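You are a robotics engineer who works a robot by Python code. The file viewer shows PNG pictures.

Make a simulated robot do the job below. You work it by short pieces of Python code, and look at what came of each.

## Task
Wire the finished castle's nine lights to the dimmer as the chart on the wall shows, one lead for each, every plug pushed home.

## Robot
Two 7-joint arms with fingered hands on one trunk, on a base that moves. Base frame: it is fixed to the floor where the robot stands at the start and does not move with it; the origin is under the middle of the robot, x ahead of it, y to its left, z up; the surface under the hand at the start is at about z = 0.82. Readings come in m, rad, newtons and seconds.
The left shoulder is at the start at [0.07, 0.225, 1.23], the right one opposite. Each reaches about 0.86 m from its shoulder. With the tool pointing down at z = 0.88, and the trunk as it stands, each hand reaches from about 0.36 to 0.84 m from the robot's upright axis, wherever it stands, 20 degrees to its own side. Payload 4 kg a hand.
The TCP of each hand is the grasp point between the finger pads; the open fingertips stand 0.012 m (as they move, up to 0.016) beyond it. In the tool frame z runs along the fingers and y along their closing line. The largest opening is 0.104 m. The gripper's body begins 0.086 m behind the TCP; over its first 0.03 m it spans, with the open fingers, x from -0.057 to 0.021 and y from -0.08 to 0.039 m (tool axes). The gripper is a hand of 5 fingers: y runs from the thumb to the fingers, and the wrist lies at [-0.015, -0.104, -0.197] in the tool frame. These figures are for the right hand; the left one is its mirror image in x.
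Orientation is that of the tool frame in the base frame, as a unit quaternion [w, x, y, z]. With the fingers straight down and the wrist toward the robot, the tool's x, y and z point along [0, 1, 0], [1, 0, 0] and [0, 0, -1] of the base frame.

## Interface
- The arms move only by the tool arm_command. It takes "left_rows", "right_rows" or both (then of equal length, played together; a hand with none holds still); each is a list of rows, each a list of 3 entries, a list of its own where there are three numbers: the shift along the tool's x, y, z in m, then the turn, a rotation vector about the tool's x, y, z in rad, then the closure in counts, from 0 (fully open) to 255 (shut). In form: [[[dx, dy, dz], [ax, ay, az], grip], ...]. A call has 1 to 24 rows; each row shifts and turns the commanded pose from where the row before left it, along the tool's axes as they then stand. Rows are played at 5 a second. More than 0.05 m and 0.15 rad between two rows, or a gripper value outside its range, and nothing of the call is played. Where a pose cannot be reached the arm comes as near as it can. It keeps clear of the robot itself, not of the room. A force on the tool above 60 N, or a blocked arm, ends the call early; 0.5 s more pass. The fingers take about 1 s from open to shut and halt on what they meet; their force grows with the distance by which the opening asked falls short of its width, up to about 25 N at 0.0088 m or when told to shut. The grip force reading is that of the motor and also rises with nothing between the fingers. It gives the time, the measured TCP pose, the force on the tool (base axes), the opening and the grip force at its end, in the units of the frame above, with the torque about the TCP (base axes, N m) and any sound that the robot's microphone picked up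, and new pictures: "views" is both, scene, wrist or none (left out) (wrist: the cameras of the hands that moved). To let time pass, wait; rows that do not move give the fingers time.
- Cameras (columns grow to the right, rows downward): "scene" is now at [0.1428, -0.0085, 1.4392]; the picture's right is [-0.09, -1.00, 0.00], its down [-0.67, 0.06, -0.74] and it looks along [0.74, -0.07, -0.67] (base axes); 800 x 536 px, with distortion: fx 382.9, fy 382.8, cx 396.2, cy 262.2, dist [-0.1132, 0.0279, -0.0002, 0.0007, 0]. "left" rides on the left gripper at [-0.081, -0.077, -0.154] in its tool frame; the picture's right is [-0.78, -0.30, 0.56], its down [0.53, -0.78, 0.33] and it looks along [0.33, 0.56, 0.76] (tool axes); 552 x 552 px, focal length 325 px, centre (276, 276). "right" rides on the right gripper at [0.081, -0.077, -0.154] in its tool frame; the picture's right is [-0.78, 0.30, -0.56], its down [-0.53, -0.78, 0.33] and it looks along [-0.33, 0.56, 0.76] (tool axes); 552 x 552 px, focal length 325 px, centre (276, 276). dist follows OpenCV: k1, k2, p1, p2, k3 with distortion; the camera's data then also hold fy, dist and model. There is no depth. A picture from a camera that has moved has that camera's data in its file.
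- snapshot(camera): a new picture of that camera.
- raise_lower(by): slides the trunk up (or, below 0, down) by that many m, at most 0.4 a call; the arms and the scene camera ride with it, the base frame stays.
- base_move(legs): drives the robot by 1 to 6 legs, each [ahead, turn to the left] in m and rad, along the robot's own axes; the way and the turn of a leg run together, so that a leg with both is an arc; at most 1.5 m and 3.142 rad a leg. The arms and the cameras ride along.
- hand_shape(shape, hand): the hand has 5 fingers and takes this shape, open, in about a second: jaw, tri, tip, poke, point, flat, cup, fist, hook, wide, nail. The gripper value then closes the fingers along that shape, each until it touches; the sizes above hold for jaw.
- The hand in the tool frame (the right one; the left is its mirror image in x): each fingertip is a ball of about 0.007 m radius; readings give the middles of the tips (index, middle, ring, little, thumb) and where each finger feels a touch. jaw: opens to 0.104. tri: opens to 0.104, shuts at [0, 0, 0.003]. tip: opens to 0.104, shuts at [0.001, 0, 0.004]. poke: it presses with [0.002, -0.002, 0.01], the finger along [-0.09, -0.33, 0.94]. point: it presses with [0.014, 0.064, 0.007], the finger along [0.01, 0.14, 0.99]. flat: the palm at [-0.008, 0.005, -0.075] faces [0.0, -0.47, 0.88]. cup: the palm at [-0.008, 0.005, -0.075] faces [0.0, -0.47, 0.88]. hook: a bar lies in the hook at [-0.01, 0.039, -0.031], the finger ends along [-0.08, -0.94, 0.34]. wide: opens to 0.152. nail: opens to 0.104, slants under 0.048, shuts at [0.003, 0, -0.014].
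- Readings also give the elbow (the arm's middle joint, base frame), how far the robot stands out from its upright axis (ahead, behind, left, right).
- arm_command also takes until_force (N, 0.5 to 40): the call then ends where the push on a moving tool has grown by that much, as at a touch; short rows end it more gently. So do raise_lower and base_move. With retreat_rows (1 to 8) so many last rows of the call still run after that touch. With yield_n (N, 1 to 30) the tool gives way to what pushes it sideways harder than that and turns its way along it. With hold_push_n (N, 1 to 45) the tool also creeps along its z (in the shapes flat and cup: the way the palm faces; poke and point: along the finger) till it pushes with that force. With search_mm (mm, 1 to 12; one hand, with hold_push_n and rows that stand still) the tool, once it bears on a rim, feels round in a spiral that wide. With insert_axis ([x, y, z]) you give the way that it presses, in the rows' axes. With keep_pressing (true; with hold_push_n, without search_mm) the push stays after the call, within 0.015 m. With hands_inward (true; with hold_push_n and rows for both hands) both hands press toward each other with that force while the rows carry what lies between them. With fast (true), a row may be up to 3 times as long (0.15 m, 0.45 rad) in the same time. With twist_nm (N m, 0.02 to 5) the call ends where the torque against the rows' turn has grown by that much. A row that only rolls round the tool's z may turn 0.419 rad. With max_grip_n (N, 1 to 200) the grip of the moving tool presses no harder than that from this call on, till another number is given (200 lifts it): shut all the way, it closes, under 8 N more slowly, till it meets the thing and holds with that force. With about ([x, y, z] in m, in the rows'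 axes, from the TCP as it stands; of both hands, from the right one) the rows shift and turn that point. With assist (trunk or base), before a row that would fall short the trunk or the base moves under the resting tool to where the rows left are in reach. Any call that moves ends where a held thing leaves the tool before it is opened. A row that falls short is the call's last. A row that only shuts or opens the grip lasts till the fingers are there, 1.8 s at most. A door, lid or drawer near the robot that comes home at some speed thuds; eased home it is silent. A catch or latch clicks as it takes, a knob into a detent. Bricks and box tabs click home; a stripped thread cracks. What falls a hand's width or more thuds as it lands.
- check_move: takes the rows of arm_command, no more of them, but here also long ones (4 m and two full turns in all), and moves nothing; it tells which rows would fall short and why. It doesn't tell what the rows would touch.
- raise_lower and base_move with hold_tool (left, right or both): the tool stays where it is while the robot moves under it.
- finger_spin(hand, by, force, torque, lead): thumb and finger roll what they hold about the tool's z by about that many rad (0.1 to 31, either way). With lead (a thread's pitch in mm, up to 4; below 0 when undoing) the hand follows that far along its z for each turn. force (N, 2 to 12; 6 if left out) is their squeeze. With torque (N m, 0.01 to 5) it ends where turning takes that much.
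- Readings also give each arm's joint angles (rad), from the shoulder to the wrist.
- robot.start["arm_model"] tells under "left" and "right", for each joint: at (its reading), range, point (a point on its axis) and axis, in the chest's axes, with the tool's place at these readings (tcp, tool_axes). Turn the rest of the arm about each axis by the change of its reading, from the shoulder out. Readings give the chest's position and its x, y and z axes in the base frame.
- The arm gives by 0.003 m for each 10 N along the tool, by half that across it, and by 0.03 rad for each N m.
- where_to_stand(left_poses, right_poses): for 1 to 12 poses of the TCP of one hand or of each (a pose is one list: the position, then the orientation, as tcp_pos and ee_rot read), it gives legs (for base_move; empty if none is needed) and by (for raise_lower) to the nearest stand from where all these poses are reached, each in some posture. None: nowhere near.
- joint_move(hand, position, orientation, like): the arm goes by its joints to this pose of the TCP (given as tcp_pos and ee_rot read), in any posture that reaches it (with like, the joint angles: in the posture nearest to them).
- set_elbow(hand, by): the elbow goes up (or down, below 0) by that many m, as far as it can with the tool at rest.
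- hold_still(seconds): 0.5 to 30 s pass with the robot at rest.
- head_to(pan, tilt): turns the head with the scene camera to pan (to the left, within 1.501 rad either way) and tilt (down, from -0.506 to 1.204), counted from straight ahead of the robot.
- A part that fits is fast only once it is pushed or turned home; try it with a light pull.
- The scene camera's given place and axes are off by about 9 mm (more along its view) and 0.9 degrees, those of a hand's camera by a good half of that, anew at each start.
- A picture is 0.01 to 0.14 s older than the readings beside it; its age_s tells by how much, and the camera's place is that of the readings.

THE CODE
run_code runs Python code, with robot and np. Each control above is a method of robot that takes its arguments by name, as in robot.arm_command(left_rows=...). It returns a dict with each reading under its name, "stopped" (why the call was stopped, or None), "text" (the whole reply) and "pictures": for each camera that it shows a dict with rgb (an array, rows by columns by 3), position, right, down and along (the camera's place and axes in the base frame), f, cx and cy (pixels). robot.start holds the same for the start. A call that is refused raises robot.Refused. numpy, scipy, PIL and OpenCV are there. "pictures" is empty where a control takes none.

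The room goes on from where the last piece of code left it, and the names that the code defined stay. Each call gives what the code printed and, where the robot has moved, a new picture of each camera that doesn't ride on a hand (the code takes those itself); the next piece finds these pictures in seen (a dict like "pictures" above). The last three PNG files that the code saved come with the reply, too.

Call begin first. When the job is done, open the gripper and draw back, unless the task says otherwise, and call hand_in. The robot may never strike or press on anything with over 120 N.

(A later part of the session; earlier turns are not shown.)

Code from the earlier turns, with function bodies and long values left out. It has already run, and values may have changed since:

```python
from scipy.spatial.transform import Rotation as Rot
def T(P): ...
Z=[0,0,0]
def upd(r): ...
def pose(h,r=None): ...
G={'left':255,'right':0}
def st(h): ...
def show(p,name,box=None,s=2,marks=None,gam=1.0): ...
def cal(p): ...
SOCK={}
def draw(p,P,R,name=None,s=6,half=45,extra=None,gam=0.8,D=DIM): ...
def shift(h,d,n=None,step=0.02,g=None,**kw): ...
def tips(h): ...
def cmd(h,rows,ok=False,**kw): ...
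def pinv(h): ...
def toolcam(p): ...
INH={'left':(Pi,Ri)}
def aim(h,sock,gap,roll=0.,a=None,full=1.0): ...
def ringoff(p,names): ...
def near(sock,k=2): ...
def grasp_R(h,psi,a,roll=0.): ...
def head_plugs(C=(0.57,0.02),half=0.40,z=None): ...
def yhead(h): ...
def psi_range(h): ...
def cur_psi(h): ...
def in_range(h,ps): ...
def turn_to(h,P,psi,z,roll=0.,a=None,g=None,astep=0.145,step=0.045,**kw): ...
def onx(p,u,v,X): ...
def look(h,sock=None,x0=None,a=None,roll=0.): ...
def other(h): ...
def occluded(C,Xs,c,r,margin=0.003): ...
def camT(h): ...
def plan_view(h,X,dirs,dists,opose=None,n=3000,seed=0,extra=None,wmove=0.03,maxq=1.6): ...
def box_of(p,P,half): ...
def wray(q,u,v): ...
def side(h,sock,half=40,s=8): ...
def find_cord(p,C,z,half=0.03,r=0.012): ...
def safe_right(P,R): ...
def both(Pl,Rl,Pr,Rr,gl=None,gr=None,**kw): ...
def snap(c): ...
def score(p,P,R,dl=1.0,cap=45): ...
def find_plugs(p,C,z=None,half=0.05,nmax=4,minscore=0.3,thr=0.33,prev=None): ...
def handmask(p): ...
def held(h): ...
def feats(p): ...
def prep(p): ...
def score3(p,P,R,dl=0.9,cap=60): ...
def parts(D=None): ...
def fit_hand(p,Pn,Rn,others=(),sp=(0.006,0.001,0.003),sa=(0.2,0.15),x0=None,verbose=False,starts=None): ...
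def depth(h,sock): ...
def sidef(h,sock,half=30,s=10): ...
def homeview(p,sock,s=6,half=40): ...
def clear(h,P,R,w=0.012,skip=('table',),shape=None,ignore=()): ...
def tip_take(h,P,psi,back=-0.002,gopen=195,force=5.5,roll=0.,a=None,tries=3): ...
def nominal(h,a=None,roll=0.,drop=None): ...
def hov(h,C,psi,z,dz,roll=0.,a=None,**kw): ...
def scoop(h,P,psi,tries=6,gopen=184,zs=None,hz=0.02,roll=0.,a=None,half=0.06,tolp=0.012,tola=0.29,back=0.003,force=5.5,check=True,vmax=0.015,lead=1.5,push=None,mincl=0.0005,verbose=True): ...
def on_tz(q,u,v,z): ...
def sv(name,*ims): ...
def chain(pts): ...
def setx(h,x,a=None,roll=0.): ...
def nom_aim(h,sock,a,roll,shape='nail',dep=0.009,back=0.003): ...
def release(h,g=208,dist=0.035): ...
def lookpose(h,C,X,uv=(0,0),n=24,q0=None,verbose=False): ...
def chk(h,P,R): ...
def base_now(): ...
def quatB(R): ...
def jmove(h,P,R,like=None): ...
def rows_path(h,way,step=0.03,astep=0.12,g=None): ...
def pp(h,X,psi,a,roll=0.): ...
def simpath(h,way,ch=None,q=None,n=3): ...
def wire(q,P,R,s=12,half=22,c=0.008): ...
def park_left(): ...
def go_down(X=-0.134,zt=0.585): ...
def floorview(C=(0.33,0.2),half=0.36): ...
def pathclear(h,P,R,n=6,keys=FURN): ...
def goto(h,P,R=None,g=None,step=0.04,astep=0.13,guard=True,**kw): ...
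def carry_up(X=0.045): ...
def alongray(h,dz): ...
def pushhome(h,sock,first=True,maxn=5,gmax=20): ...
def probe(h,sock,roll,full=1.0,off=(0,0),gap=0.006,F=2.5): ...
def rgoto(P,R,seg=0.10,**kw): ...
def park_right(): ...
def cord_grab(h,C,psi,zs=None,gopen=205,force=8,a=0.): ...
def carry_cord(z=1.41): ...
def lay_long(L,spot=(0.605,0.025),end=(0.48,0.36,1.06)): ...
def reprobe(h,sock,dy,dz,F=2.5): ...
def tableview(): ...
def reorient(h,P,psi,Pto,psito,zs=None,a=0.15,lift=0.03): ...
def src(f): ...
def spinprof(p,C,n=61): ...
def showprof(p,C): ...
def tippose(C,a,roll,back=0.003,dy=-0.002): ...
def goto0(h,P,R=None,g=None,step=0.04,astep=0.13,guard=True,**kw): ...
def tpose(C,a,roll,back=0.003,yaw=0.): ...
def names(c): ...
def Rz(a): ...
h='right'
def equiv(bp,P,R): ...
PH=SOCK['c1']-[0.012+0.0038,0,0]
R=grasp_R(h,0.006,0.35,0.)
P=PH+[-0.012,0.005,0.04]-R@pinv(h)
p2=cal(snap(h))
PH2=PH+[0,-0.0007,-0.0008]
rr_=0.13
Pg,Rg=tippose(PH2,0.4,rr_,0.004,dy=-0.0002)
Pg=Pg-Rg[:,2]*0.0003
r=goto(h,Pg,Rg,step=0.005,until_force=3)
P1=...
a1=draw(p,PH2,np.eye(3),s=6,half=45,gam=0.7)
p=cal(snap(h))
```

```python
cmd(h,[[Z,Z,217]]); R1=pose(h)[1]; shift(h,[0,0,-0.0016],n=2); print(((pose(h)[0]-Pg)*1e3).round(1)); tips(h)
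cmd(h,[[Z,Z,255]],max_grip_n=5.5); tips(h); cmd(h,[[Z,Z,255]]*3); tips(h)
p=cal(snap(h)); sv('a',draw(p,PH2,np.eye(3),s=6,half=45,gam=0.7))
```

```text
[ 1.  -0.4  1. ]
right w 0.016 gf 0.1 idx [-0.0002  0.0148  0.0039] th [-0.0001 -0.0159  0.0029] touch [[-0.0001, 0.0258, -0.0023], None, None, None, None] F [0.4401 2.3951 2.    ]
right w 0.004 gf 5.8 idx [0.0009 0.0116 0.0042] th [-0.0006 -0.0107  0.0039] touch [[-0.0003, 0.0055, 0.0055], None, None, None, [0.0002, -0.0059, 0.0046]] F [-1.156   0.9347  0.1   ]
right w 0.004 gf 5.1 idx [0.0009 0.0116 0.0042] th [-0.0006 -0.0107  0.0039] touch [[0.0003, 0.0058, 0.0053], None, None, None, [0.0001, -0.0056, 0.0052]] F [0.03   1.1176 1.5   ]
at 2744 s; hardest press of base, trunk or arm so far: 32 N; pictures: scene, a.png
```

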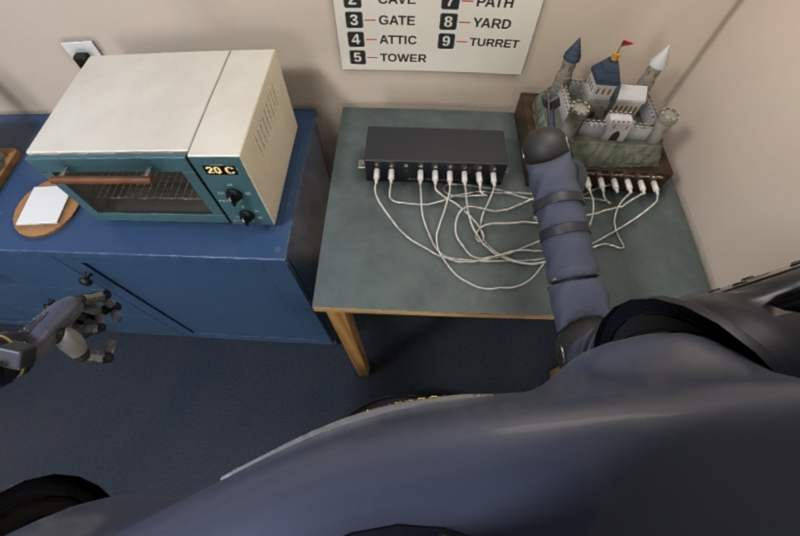

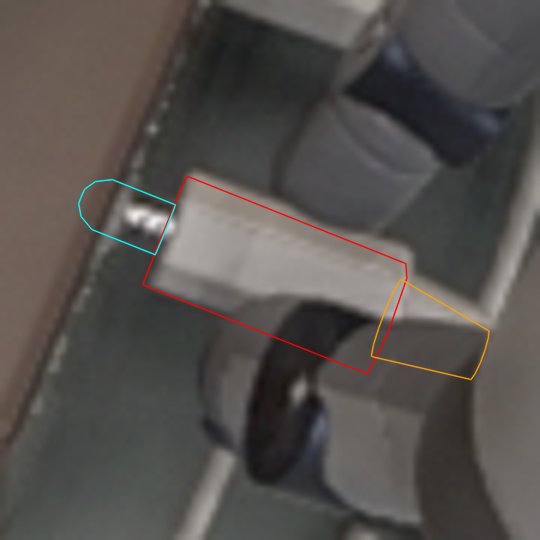

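```python
cmd(h,[[Z,Z,226]]); tips(h); shift(h,[-0.0008,0.0004,-0.0012],n=2); print(((pose(h)[0]-Pg)*1e3).round(1)); tips(h)
cmd(h,[[Z,Z,255]],max_grip_n=5.5); tips(h); r=cmd(h,[[Z,Z,255]]*3); tips(h); print(T(r[h+'_mean force']))
p=cal(snap(h)); sv('a',draw(p,PH2,np.eye(3),s=6,half=45,gam=0.7))
```

```text
right w 0.0088 gf 0.1 idx [-0.0005  0.0141  0.0051] th [-0.0008 -0.015   0.0037] touch None F [0.2813 0.1446 0.8   ]
[-0.6 -1.1 -1.4]
right w 0.0084 gf 0.1 idx [-0.0005  0.0141  0.0051] th [-0.0008 -0.015   0.0037] touch [[-0.0013, 0.0257, -0.0106], None, None, None, None] F [-0.5551  0.3191  1.5   ]
right w 0.0048 gf 5.8 idx [0.0013 0.0107 0.0042] th [ 0.0001 -0.0118  0.0029] touch [[0.0004, 0.006, 0.0049], None, None, None, [0.0001, -0.0058, 0.0038]] F [-0.5251  1.4368  0.7   ]
right w 0.0047 gf 5.7 idx [0.0013 0.0107 0.0042] th [ 0.0001 -0.0118  0.0029] touch [[0.0001, 0.0061, 0.0051], None, None, None, [-0.0003, -0.0053, 0.004]] F [-0.6997  0.6004  0.6   ]
[-0.5529  0.6331  0.08  ]
at 2748 s; hardest press of base, trunk or arm so far: 32 N; pictures: scene, a.png
```

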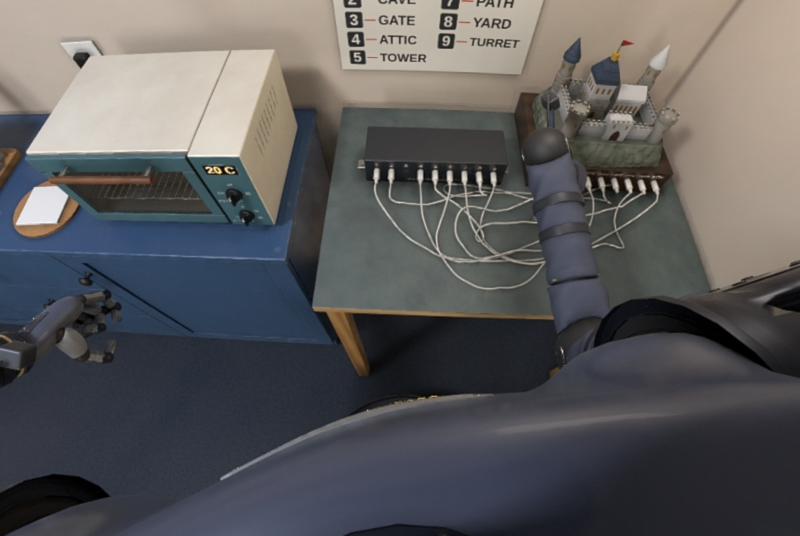

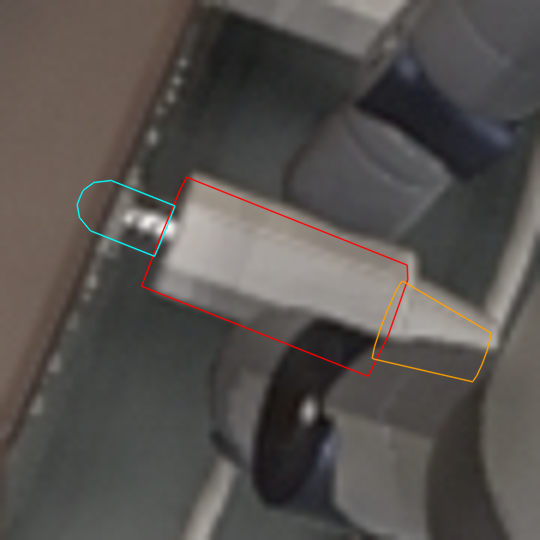

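```python
import inspect
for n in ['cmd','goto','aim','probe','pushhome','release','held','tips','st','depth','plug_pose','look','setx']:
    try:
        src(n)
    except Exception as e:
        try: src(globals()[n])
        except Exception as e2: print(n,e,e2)
st(h)
```

```text
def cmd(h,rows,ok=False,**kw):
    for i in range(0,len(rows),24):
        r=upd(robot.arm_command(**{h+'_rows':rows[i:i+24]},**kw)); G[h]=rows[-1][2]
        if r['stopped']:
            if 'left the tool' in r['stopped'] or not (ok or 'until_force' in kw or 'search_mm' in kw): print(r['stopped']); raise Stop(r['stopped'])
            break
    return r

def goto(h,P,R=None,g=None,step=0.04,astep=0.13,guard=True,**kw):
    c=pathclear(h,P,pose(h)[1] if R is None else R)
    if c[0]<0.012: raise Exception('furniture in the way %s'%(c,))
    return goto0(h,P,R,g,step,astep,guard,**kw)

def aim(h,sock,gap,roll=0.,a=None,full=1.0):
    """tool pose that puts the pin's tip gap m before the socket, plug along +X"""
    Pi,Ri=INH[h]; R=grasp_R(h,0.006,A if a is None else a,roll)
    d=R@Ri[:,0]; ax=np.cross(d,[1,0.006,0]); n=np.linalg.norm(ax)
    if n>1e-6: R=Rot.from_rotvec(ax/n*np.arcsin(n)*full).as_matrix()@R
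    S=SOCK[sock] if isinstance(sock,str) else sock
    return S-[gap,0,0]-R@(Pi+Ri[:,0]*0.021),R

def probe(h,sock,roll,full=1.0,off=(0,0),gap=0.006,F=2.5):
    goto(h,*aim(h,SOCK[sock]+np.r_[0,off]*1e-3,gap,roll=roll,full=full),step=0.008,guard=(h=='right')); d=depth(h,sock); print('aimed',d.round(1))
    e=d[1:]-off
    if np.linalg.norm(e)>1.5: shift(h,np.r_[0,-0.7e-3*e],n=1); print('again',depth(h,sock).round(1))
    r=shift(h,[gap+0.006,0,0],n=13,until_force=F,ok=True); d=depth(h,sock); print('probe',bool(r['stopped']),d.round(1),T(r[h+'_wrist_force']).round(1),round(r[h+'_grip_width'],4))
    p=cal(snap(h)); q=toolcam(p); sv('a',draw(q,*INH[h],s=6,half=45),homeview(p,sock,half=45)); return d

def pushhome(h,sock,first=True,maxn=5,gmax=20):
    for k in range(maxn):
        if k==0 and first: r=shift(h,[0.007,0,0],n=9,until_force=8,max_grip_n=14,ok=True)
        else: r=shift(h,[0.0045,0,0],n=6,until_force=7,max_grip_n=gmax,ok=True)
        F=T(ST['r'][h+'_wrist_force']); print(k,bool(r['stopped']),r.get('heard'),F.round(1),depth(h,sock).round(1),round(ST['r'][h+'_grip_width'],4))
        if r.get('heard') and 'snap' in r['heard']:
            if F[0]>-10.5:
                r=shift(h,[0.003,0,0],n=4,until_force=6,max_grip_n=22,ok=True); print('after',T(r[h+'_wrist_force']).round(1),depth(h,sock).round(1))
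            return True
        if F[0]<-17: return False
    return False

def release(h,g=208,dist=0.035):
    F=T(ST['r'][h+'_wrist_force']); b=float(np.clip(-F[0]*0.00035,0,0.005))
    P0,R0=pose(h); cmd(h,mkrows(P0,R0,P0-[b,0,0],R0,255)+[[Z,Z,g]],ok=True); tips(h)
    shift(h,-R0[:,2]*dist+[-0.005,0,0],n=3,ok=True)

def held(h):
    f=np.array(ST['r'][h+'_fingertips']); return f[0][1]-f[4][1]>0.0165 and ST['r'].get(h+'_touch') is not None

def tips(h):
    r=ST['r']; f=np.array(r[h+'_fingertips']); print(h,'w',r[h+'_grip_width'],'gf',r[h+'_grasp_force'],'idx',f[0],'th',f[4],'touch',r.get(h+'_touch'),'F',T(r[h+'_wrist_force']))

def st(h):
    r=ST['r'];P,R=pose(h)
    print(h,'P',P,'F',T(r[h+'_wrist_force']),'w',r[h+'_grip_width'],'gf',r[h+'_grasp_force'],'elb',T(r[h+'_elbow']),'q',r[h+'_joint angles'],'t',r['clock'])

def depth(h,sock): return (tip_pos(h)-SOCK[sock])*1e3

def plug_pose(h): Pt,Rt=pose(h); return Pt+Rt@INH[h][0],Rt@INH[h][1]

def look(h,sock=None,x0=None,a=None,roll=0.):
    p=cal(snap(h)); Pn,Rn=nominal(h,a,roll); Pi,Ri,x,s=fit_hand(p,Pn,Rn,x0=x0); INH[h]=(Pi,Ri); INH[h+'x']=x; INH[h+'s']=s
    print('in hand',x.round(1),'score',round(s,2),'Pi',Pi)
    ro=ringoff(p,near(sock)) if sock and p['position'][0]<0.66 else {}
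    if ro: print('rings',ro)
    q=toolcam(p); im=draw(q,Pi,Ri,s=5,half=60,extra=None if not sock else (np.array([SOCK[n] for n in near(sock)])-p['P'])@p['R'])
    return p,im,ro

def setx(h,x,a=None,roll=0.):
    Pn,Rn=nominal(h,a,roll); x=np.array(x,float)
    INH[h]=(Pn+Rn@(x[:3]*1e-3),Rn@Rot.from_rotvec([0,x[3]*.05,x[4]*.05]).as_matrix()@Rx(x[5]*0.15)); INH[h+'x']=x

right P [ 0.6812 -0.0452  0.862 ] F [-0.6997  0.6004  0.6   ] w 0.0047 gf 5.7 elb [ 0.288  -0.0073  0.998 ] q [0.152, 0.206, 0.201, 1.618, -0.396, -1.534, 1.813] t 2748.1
at 2748 s; hardest press of base, trunk or arm so far: 32 N; pictures: none, as the robot has not moved
```

```python
r=cmd(h,[[Z,Z,255]]*3,max_grip_n=10,ok=True); tips(h)
p=cal(snap(h)); q=toolcam(p)
sv('a',homeview(p,'c1',half=60))
print(PH2, SOCK['c1'])
```

```text
right w 0.0048 gf 9.8 idx [0.0024 0.009  0.0033] th [-0.0006 -0.0111  0.0025] touch [[0.0008, 0.0061, 0.0037], None, None, None, [0.0002, -0.0061, 0.0035]] F [-0.5173  0.7297 -0.2   ]
[ 0.6878 -0.0436  0.8604] [ 0.7036 -0.0429  0.8612]
at 2749 s; hardest press of base, trunk or arm so far: 32 N; pictures: scene, a.png
```

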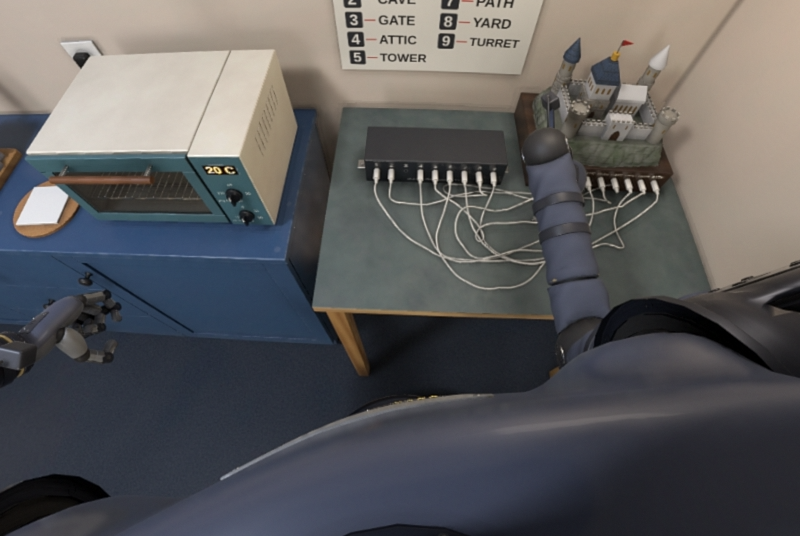

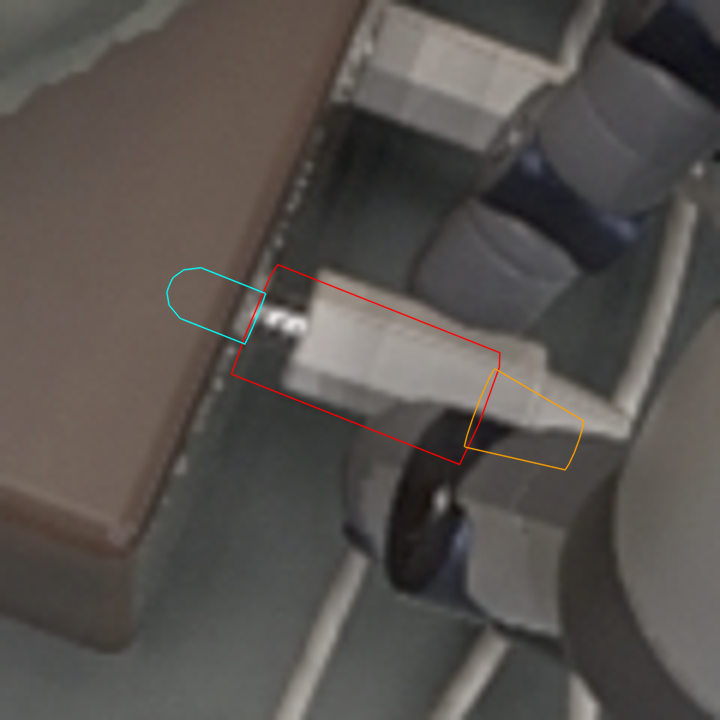

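```python
P0,R0=pose(h)
r=shift(h,[-0.006,0,0],n=6,ok=True); tips(h)
P1,R1=pose(h); print(P1-P0)
Cw=SOCK['c1']+[-0.0215,0,0]; INH_sock=(R1.T@(Cw-P1),R1.T@Rz(0.006)); INH[h]=INH_sock
print(INH_sock)
p=cal(snap(h)); q=toolcam(p)
sv('a',draw(q,*INH[h],s=6,half=50),homeview(p,'c1',half=50))
```

```text
right w 0.0048 gf 10.1 idx [0.0024 0.009  0.0033] th [-0.0006 -0.0111  0.0025] touch [[0.0006, 0.0062, 0.0038], None, None, None, [0.0006, -0.0064, 0.0045]] F [-0.7528  0.2886  0.6   ]
[-0.0066  0.0017 -0.0001]
(array([ 0.0069, -0.0008,  0.0036]), array([[ 0.923 , -0.051 ,  0.3814],
       [-0.0005, -0.9913, -0.1315],
       [ 0.3848,  0.1211, -0.915 ]]))
at 2751 s; hardest press of base, trunk or arm so far: 32 N; pictures: scene, a.png
```

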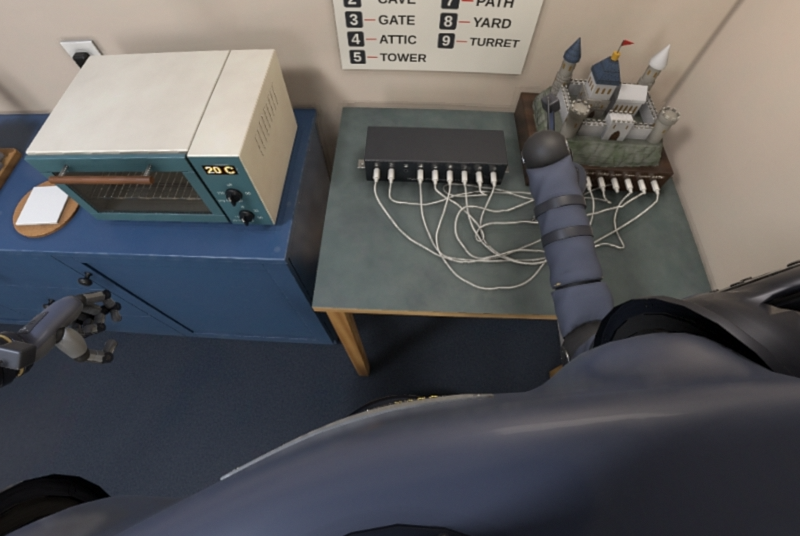

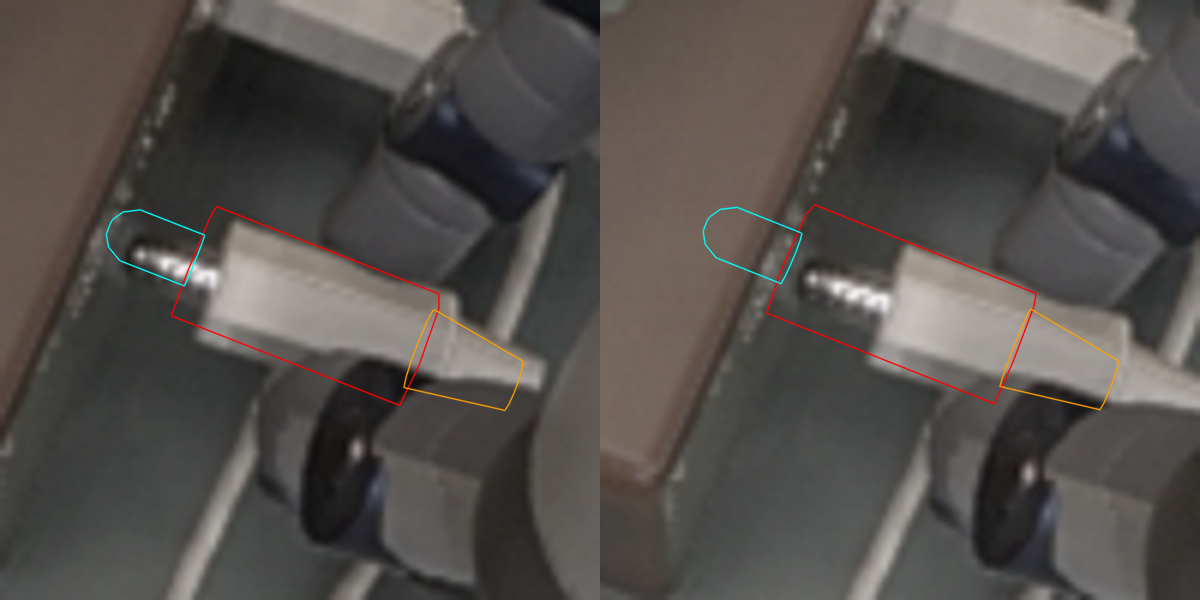

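```python
Pi_h=R0.T@(PH2-P0); print('holder based',Pi_h, 'tip', Pi_h+INH_sock[1][:,0]*0.021, 'sock based tip', INH_sock[0]+INH_sock[1][:,0]*0.021)
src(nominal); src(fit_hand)
Pn,Rn=nominal(h,0.4,0.13); print(Pn)
x0=np.r_[Rn.T@(Pi_h-Pn)*1e3,0,0,0]; print(x0)
p,im,ro=look(h,'c1',x0=x0,a=0.4,roll=0.13)
INH_vis=INH[h]; print('vis tip',INH_vis[0]+INH_vis[1][:,0]*0.021, INH_vis[1][:,0])
sv('a',im,draw(toolcam(p),Pi_h,INH_sock[1],s=5,half=60))
```

```text
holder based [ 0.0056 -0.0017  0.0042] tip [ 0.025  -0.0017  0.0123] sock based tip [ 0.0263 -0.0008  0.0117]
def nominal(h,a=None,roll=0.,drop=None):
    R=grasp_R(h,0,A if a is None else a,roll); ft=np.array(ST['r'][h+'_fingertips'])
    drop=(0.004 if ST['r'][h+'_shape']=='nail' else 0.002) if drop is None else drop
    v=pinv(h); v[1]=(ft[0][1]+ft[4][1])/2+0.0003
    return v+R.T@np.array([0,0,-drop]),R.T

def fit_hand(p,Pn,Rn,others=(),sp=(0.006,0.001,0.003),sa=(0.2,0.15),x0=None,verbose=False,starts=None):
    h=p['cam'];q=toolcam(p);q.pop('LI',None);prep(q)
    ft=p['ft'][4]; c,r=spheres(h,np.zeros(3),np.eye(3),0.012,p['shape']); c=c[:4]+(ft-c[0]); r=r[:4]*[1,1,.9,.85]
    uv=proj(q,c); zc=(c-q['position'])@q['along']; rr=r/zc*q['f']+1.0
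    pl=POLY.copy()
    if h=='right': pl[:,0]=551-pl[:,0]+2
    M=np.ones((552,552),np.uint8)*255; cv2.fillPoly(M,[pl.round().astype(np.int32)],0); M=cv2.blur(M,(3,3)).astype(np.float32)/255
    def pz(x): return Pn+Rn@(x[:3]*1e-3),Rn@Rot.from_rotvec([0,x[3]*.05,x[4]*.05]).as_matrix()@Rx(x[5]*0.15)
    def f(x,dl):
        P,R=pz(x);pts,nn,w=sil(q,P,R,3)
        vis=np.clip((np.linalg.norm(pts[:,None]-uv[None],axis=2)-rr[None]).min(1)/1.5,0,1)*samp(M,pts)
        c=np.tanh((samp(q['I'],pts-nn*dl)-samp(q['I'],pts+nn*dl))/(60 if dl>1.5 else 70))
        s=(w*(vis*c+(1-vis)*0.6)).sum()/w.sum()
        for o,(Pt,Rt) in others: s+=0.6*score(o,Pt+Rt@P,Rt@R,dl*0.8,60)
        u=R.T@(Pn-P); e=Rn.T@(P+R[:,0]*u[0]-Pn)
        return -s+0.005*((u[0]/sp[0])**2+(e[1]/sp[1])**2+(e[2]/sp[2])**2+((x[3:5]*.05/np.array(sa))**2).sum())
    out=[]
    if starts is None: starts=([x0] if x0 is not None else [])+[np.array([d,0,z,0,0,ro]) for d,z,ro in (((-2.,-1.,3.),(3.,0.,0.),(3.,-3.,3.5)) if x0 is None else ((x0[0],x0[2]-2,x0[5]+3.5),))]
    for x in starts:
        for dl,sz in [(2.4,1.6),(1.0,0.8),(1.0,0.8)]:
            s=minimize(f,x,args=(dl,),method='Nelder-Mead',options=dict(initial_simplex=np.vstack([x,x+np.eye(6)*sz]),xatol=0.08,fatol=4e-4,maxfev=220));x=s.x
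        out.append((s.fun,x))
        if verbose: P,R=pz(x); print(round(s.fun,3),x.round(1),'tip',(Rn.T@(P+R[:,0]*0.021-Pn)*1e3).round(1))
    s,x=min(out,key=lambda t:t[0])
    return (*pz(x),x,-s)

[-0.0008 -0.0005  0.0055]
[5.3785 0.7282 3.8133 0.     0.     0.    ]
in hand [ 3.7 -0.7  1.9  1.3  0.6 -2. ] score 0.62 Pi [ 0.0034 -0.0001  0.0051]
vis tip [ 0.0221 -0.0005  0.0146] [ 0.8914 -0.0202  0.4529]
at 2751 s; hardest press of base, trunk or arm so far: 32 N; pictures: a.png
```

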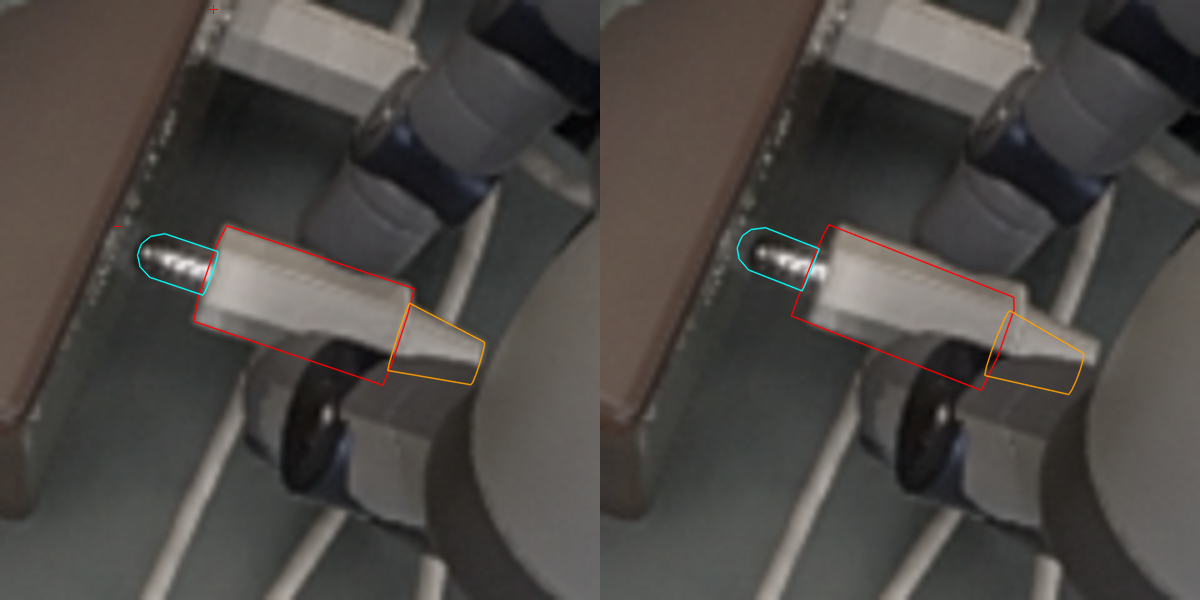

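```python
tipm=np.array([0.0235,-0.0010,0.0126])
dirv=np.array([0.915,-0.02,0.402]); dirv/=np.linalg.norm(dirv)
Ri=INH_sock[1].copy(); ax=np.cross(Ri[:,0],dirv); Ri=Rot.from_rotvec(ax).as_matrix()@Ri
INH[h]=(tipm-Ri[:,0]*0.021,Ri); INH_mix=INH[h]
r=shift(h,[-0.025,0,0],n=4,ok=True); r=shift(h,[0,0,0.02],n=3,ok=True); tips(h)
p=cal(snap(h)); q=toolcam(p)
Pa,Ra=aim(h,'d3',0.045,roll=0.1); print(Pa, pose(h)[0])
print(chk.__doc__); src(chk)
sv('a',draw(q,*INH[h],s=6,half=50)); 
from PIL import Image
Image.fromarray(p['rgb']).save('b.png')
```

```text
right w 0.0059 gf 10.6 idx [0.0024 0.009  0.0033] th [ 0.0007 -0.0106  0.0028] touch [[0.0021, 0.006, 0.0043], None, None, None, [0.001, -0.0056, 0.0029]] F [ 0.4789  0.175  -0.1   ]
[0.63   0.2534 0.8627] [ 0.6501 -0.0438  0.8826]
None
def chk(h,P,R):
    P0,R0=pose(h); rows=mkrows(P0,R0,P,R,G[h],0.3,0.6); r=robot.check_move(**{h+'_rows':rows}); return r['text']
at 2754 s; hardest press of base, trunk or arm so far: 32 N; pictures: scene, a.png, b.png
```

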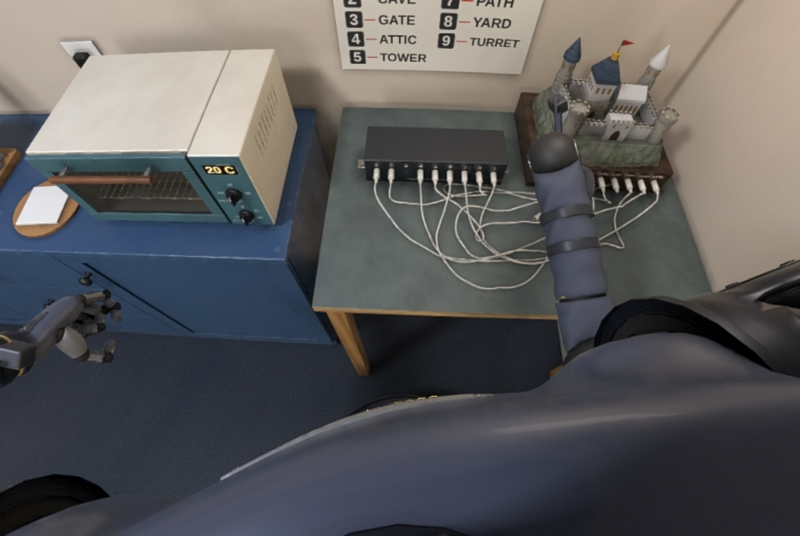

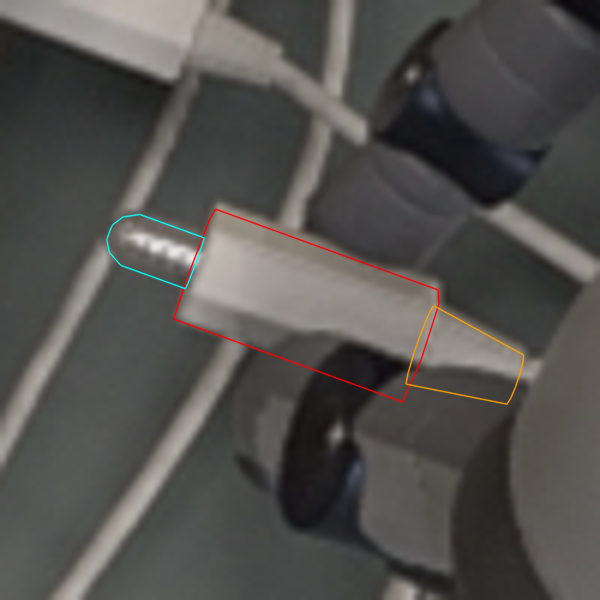

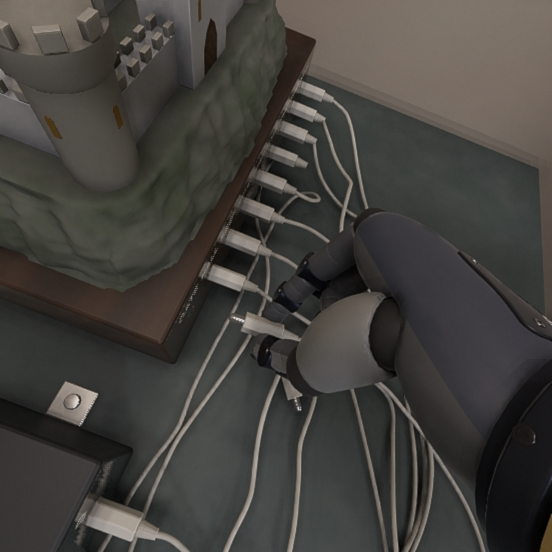

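```python
print(chk(h,Pa+[0,0,0.02],Ra))
r=goto(h,Pa+[0,0,0.02],Ra,step=0.025); tips(h); st(h)
p=cal(snap(h)); q=toolcam(p)
sv('a',draw(q,*INH[h],s=6,half=50)); 
Image.fromarray(p['rgb']).save('b.png')
```

```text
every row is in reach
right fingertips at the last pose, as now bent (base frame): [[0.663, 0.143, 0.879], [0.63, 0.156, 0.933], [0.612, 0.161, 0.933], [0.6, 0.165, 0.932], [0.665, 0.164, 0.882]]
right w 0.0045 gf 10.1 idx [0.0024 0.009  0.0033] th [-0.0003 -0.0109  0.0031] touch [[0.0013, 0.0053, 0.0046], None, None, None, [0.0006, -0.0067, 0.0032]] F [ 0.859   0.3348 -0.3   ]
right P [0.6293 0.2529 0.8848] F [ 0.859   0.3348 -0.3   ] w 0.0045 gf 10.1 elb [0.3322 0.1125 1.0157] q [0.412, -0.051, -0.492, 1.412, -0.525, -1.934, 2.382] t 2756.5
at 2757 s; hardest press of base, trunk or arm so far: 32 N; pictures: scene, a.png, b.png
```

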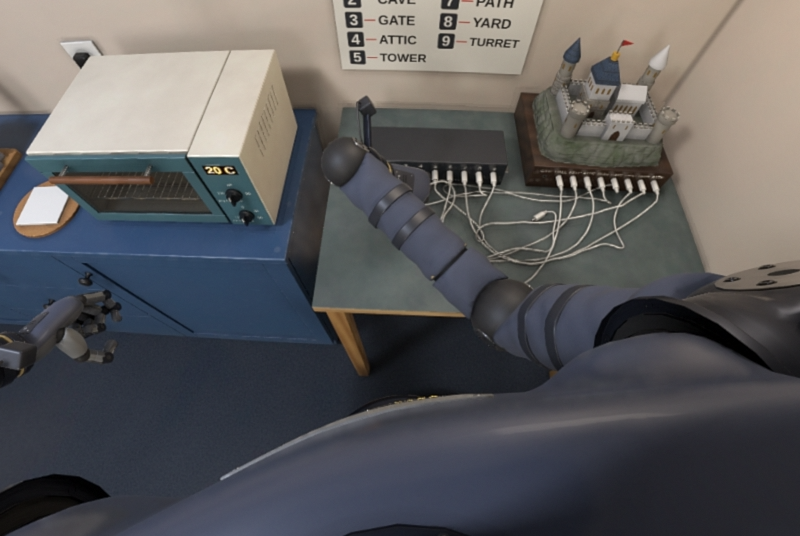

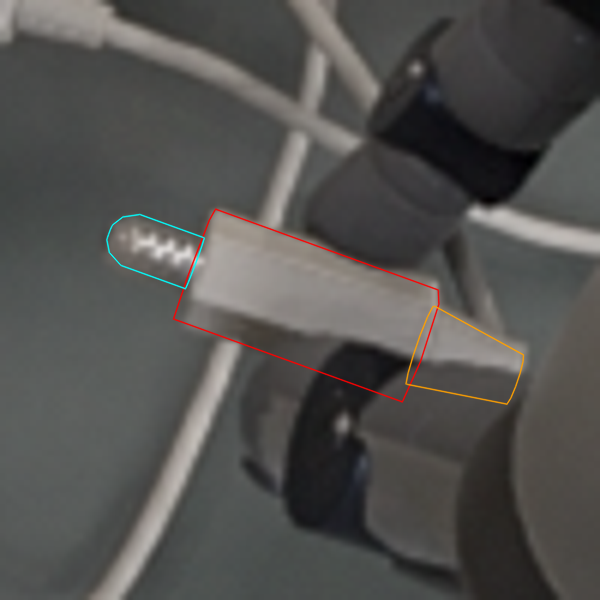

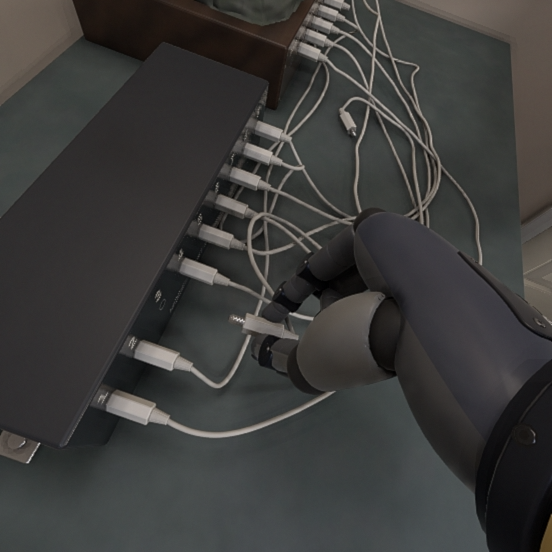

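```python
r=goto(h,*aim(h,'d3',0.035,roll=0.1),step=0.012); tips(h)
r=goto(h,*aim(h,'d3',0.012,roll=0.1),step=0.006,until_force=3,ok=True); print(r['stopped']); tips(h)
p=cal(snap(h)); print(ringoff(p,near('d3')) if p['position'][0]<0.66 else None)
d=probe(h,'d3',0.1); tips(h)
```

```text
right w 0.0045 gf 10.4 idx [0.0024 0.009  0.0033] th [-0.0003 -0.0109  0.0031] touch [[0.0012, 0.0058, 0.0041], None, None, None, [0.001, -0.0059, 0.0024]] F [-0.3648 -0.2586 -0.1   ]
None
right w 0.0045 gf 9.9 idx [0.0024 0.009  0.0033] th [-0.0003 -0.0109  0.0031] touch [[0.0006, 0.0058, 0.0042], None, None, None, [0.0014, -0.0055, 0.0032]] F [0.1289 1.1329 0.3   ]
None
aimed [-4.7  0.6 -0.3]
probe True [ 1.7 -1.2 -1.4] [-0.7  0.3  0.1] 0.0045
right w 0.0045 gf 10.2 idx [0.002  0.011  0.0041] th [ 0.0007 -0.0101  0.003 ] touch [[0.0008, 0.0066, 0.0034], None, None, None, [0.0006, -0.0056, 0.0034]] F [-0.654   0.3039  0.1   ]
at 2762 s; hardest press of base, trunk or arm so far: 32 N; pictures: scene, a.png
```

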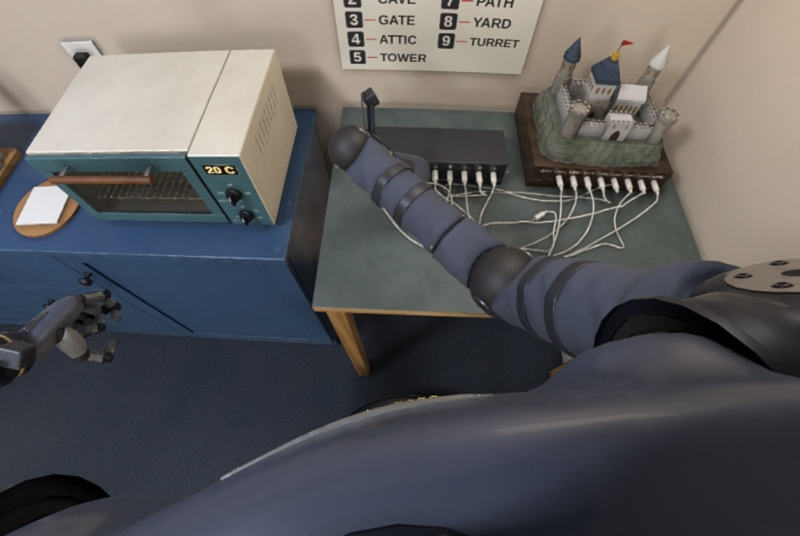

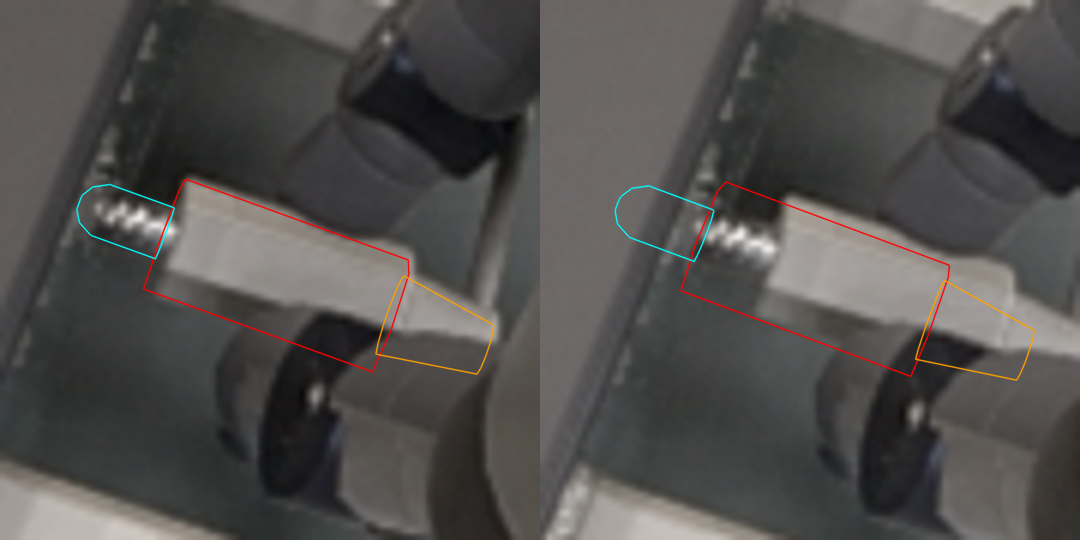

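```python
r=shift(h,[0.005,0,0],n=7,until_force=4,ok=True,max_grip_n=11); print(bool(r['stopped']),r.get('heard'),depth(h,'d3').round(1)); tips(h)
p=cal(snap(h)); q=toolcam(p); sv('a',draw(q,*INH[h],s=6,half=45),homeview(p,'d3',half=45))
```

```text
True None [ 3.   0.1 -0.2]
right w 0.0034 gf 11.2 idx [0.0008 0.0108 0.0049] th [-0.0013 -0.011   0.0033] touch [[0.0012, 0.0066, 0.004], None, None, None, [-0.0001, -0.0052, 0.0028]] F [-1.4368 -0.5251  0.3   ]
at 2764 s; hardest press of base, trunk or arm so far: 32 N; pictures: scene, a.png
```

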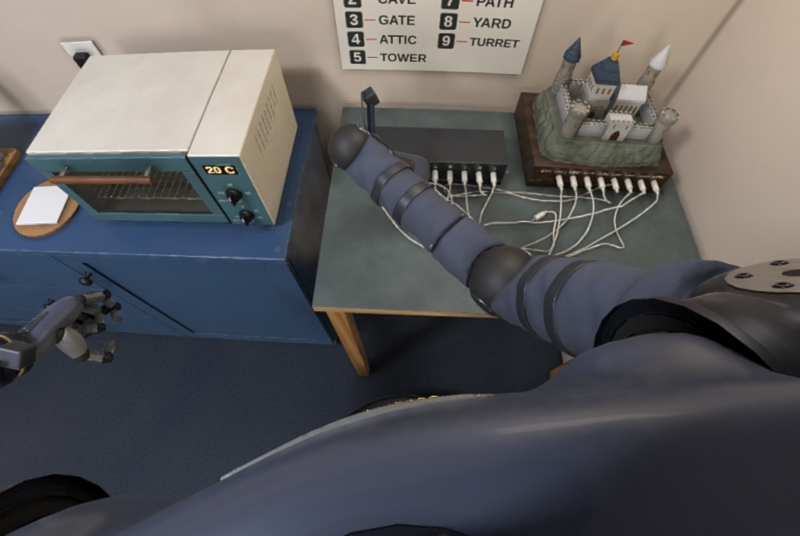

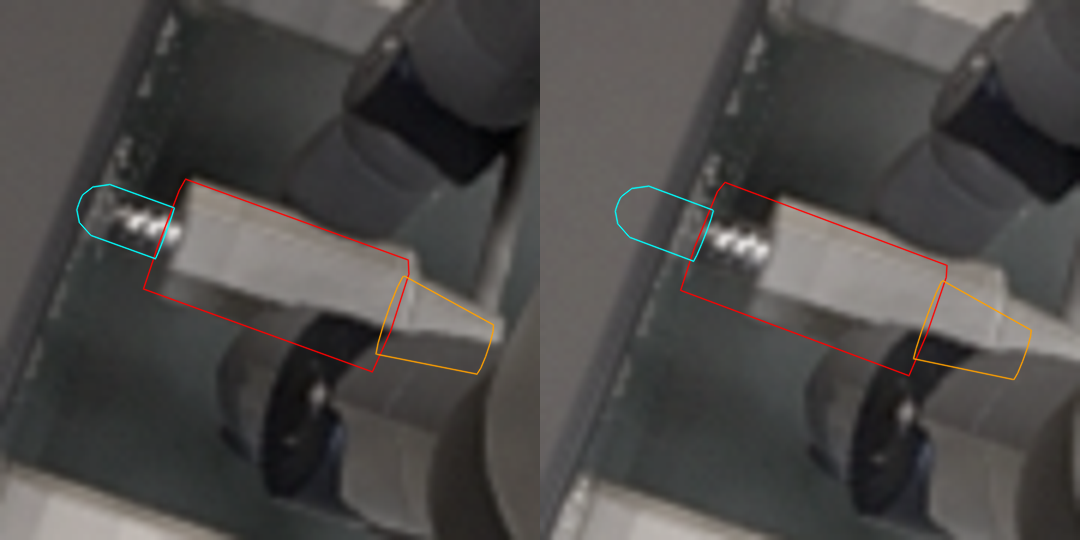

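```python
r=shift(h,[0.005,0,0],n=7,until_force=6,ok=True,max_grip_n=13); print(bool(r['stopped']),r.get('heard'),depth(h,'d3').round(1)); tips(h)
p=cal(snap(h)); q=toolcam(p); sv('a',draw(q,*INH[h],s=6,half=45),homeview(p,'d3',half=45))
```

```text
True None [ 4.  -0.9 -1.7]
right w 0.0037 gf 13.1 idx [0.0007 0.0109 0.0041] th [-0.0013 -0.011   0.0033] touch [[0.0004, 0.0056, 0.0035], None, None, None, [0.0004, -0.0046, 0.0027]] F [-3.7177 -0.1686  0.3   ]
at 2766 s; hardest press of base, trunk or arm so far: 32 N; pictures: scene, a.png
```

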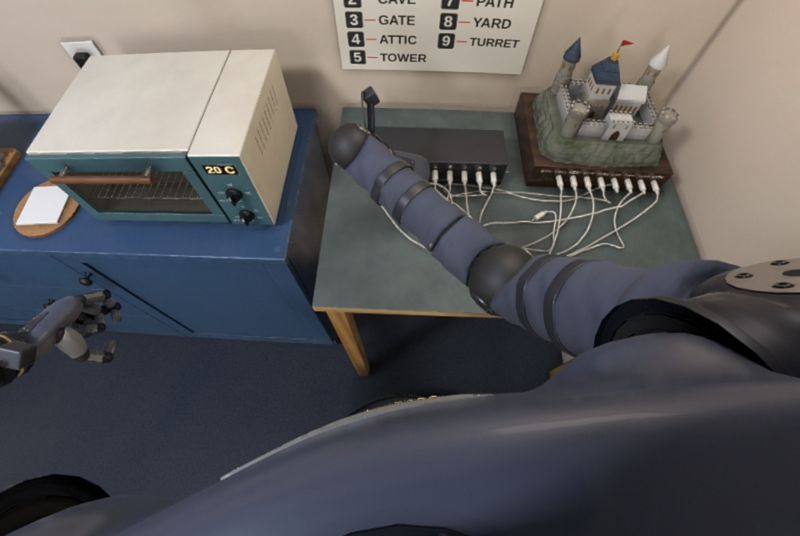

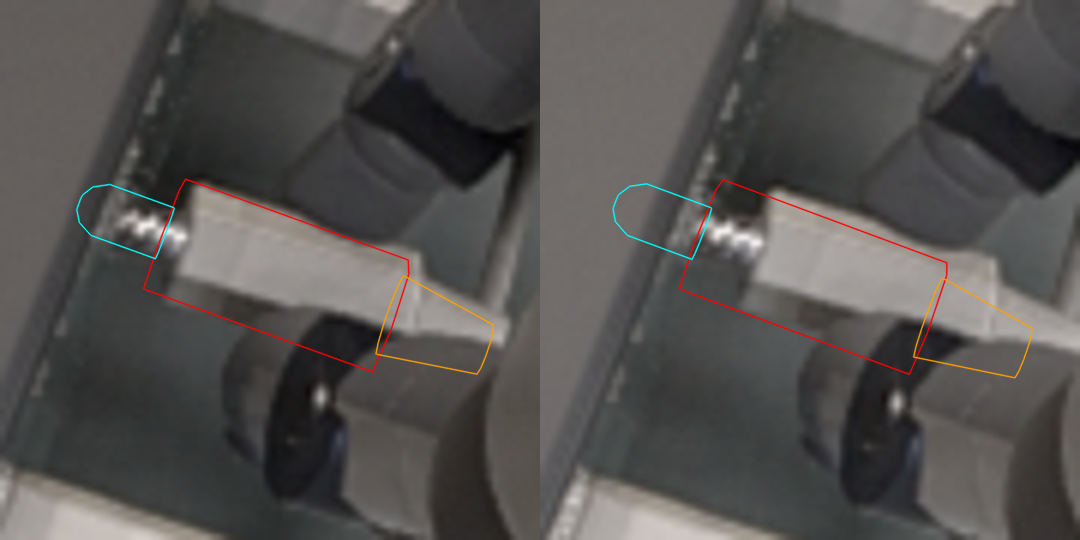

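```python
r=shift(h,[0.0,0.0004,0.0012],n=2,ok=True,max_grip_n=16); print(depth(h,'d3').round(1)); tips(h)
r=shift(h,[0.005,0,0],n=7,until_force=6,ok=True,max_grip_n=17); print(bool(r['stopped']),r.get('heard'),depth(h,'d3').round(1)); tips(h)
p=cal(snap(h)); q=toolcam(p); sv('a',draw(q,*INH[h],s=6,half=45),homeview(p,'d3',half=45))
```

```text
[4.  0.2 0.5]
right w 0.0036 gf 16.4 idx [0.0007 0.0109 0.0041] th [-0.0013 -0.011   0.0033] touch [[0.0, 0.0068, 0.0045], None, None, None, [-0.0007, -0.0051, 0.0031]] F [-4.1888 -1.0507 -0.8   ]
True None [4.1 0.6 1.3]
right w 0.0045 gf 16.8 idx [0.0011 0.0099 0.0045] th [-0.0013 -0.011   0.0033] touch [[0.0001, 0.0074, 0.0045], None, None, None, [0.0003, -0.0049, 0.0028]] F [-3.3755 -0.4193 -1.1   ]
at 2769 s; hardest press of base, trunk or arm so far: 32 N; pictures: scene, a.png
```

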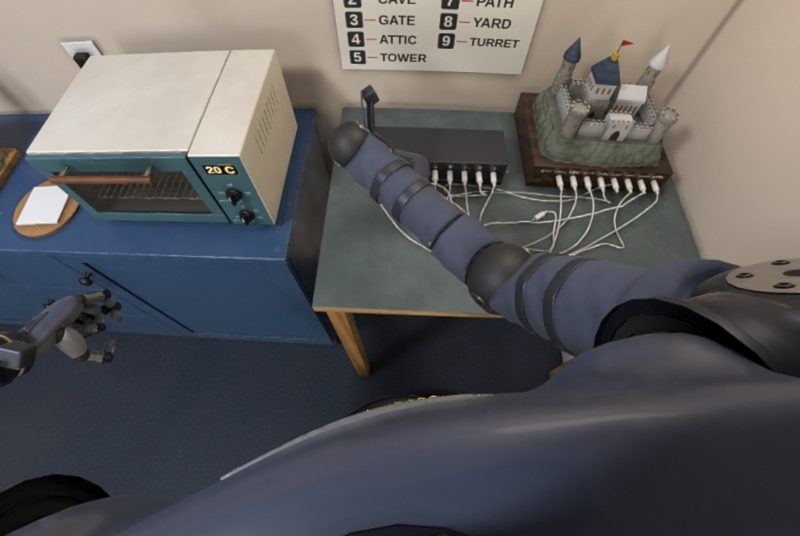

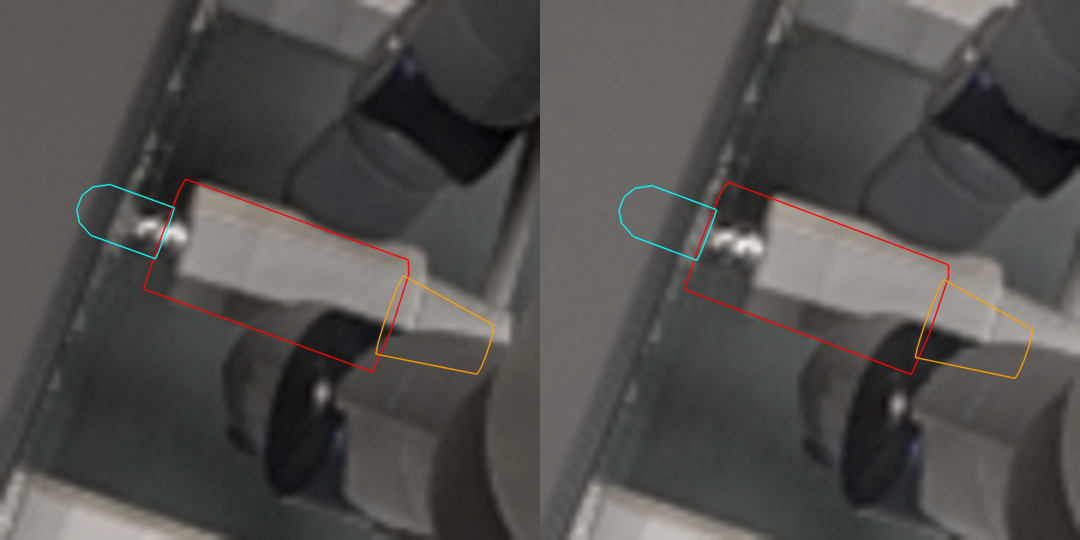

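```python
ok=pushhome(h,'d3',first=False,maxn=2,gmax=18); print(ok); tips(h)
p=cal(snap(h)); q=toolcam(p); sv('a',draw(q,*INH[h],s=6,half=45),homeview(p,'d3',half=45))
```

```text
0 True None [-5.3 -1.8 -0.5] [ 6.  -0.9 -0.7] 0.0044
1 False None [-10.5  -1.6   0.2] [ 6.7 -0.1  0.6] 0.0044
False
right w 0.0044 gf 18.0 idx [0.0013 0.011  0.0044] th [-0.0016 -0.0085  0.0023] touch [[0.0004, 0.0063, 0.0038], None, None, None, [-0.0006, -0.0052, 0.0033]] F [-10.4762  -1.6155   0.2   ]
at 2773 s; hardest press of base, trunk or arm so far: 32 N; pictures: scene, a.png
```

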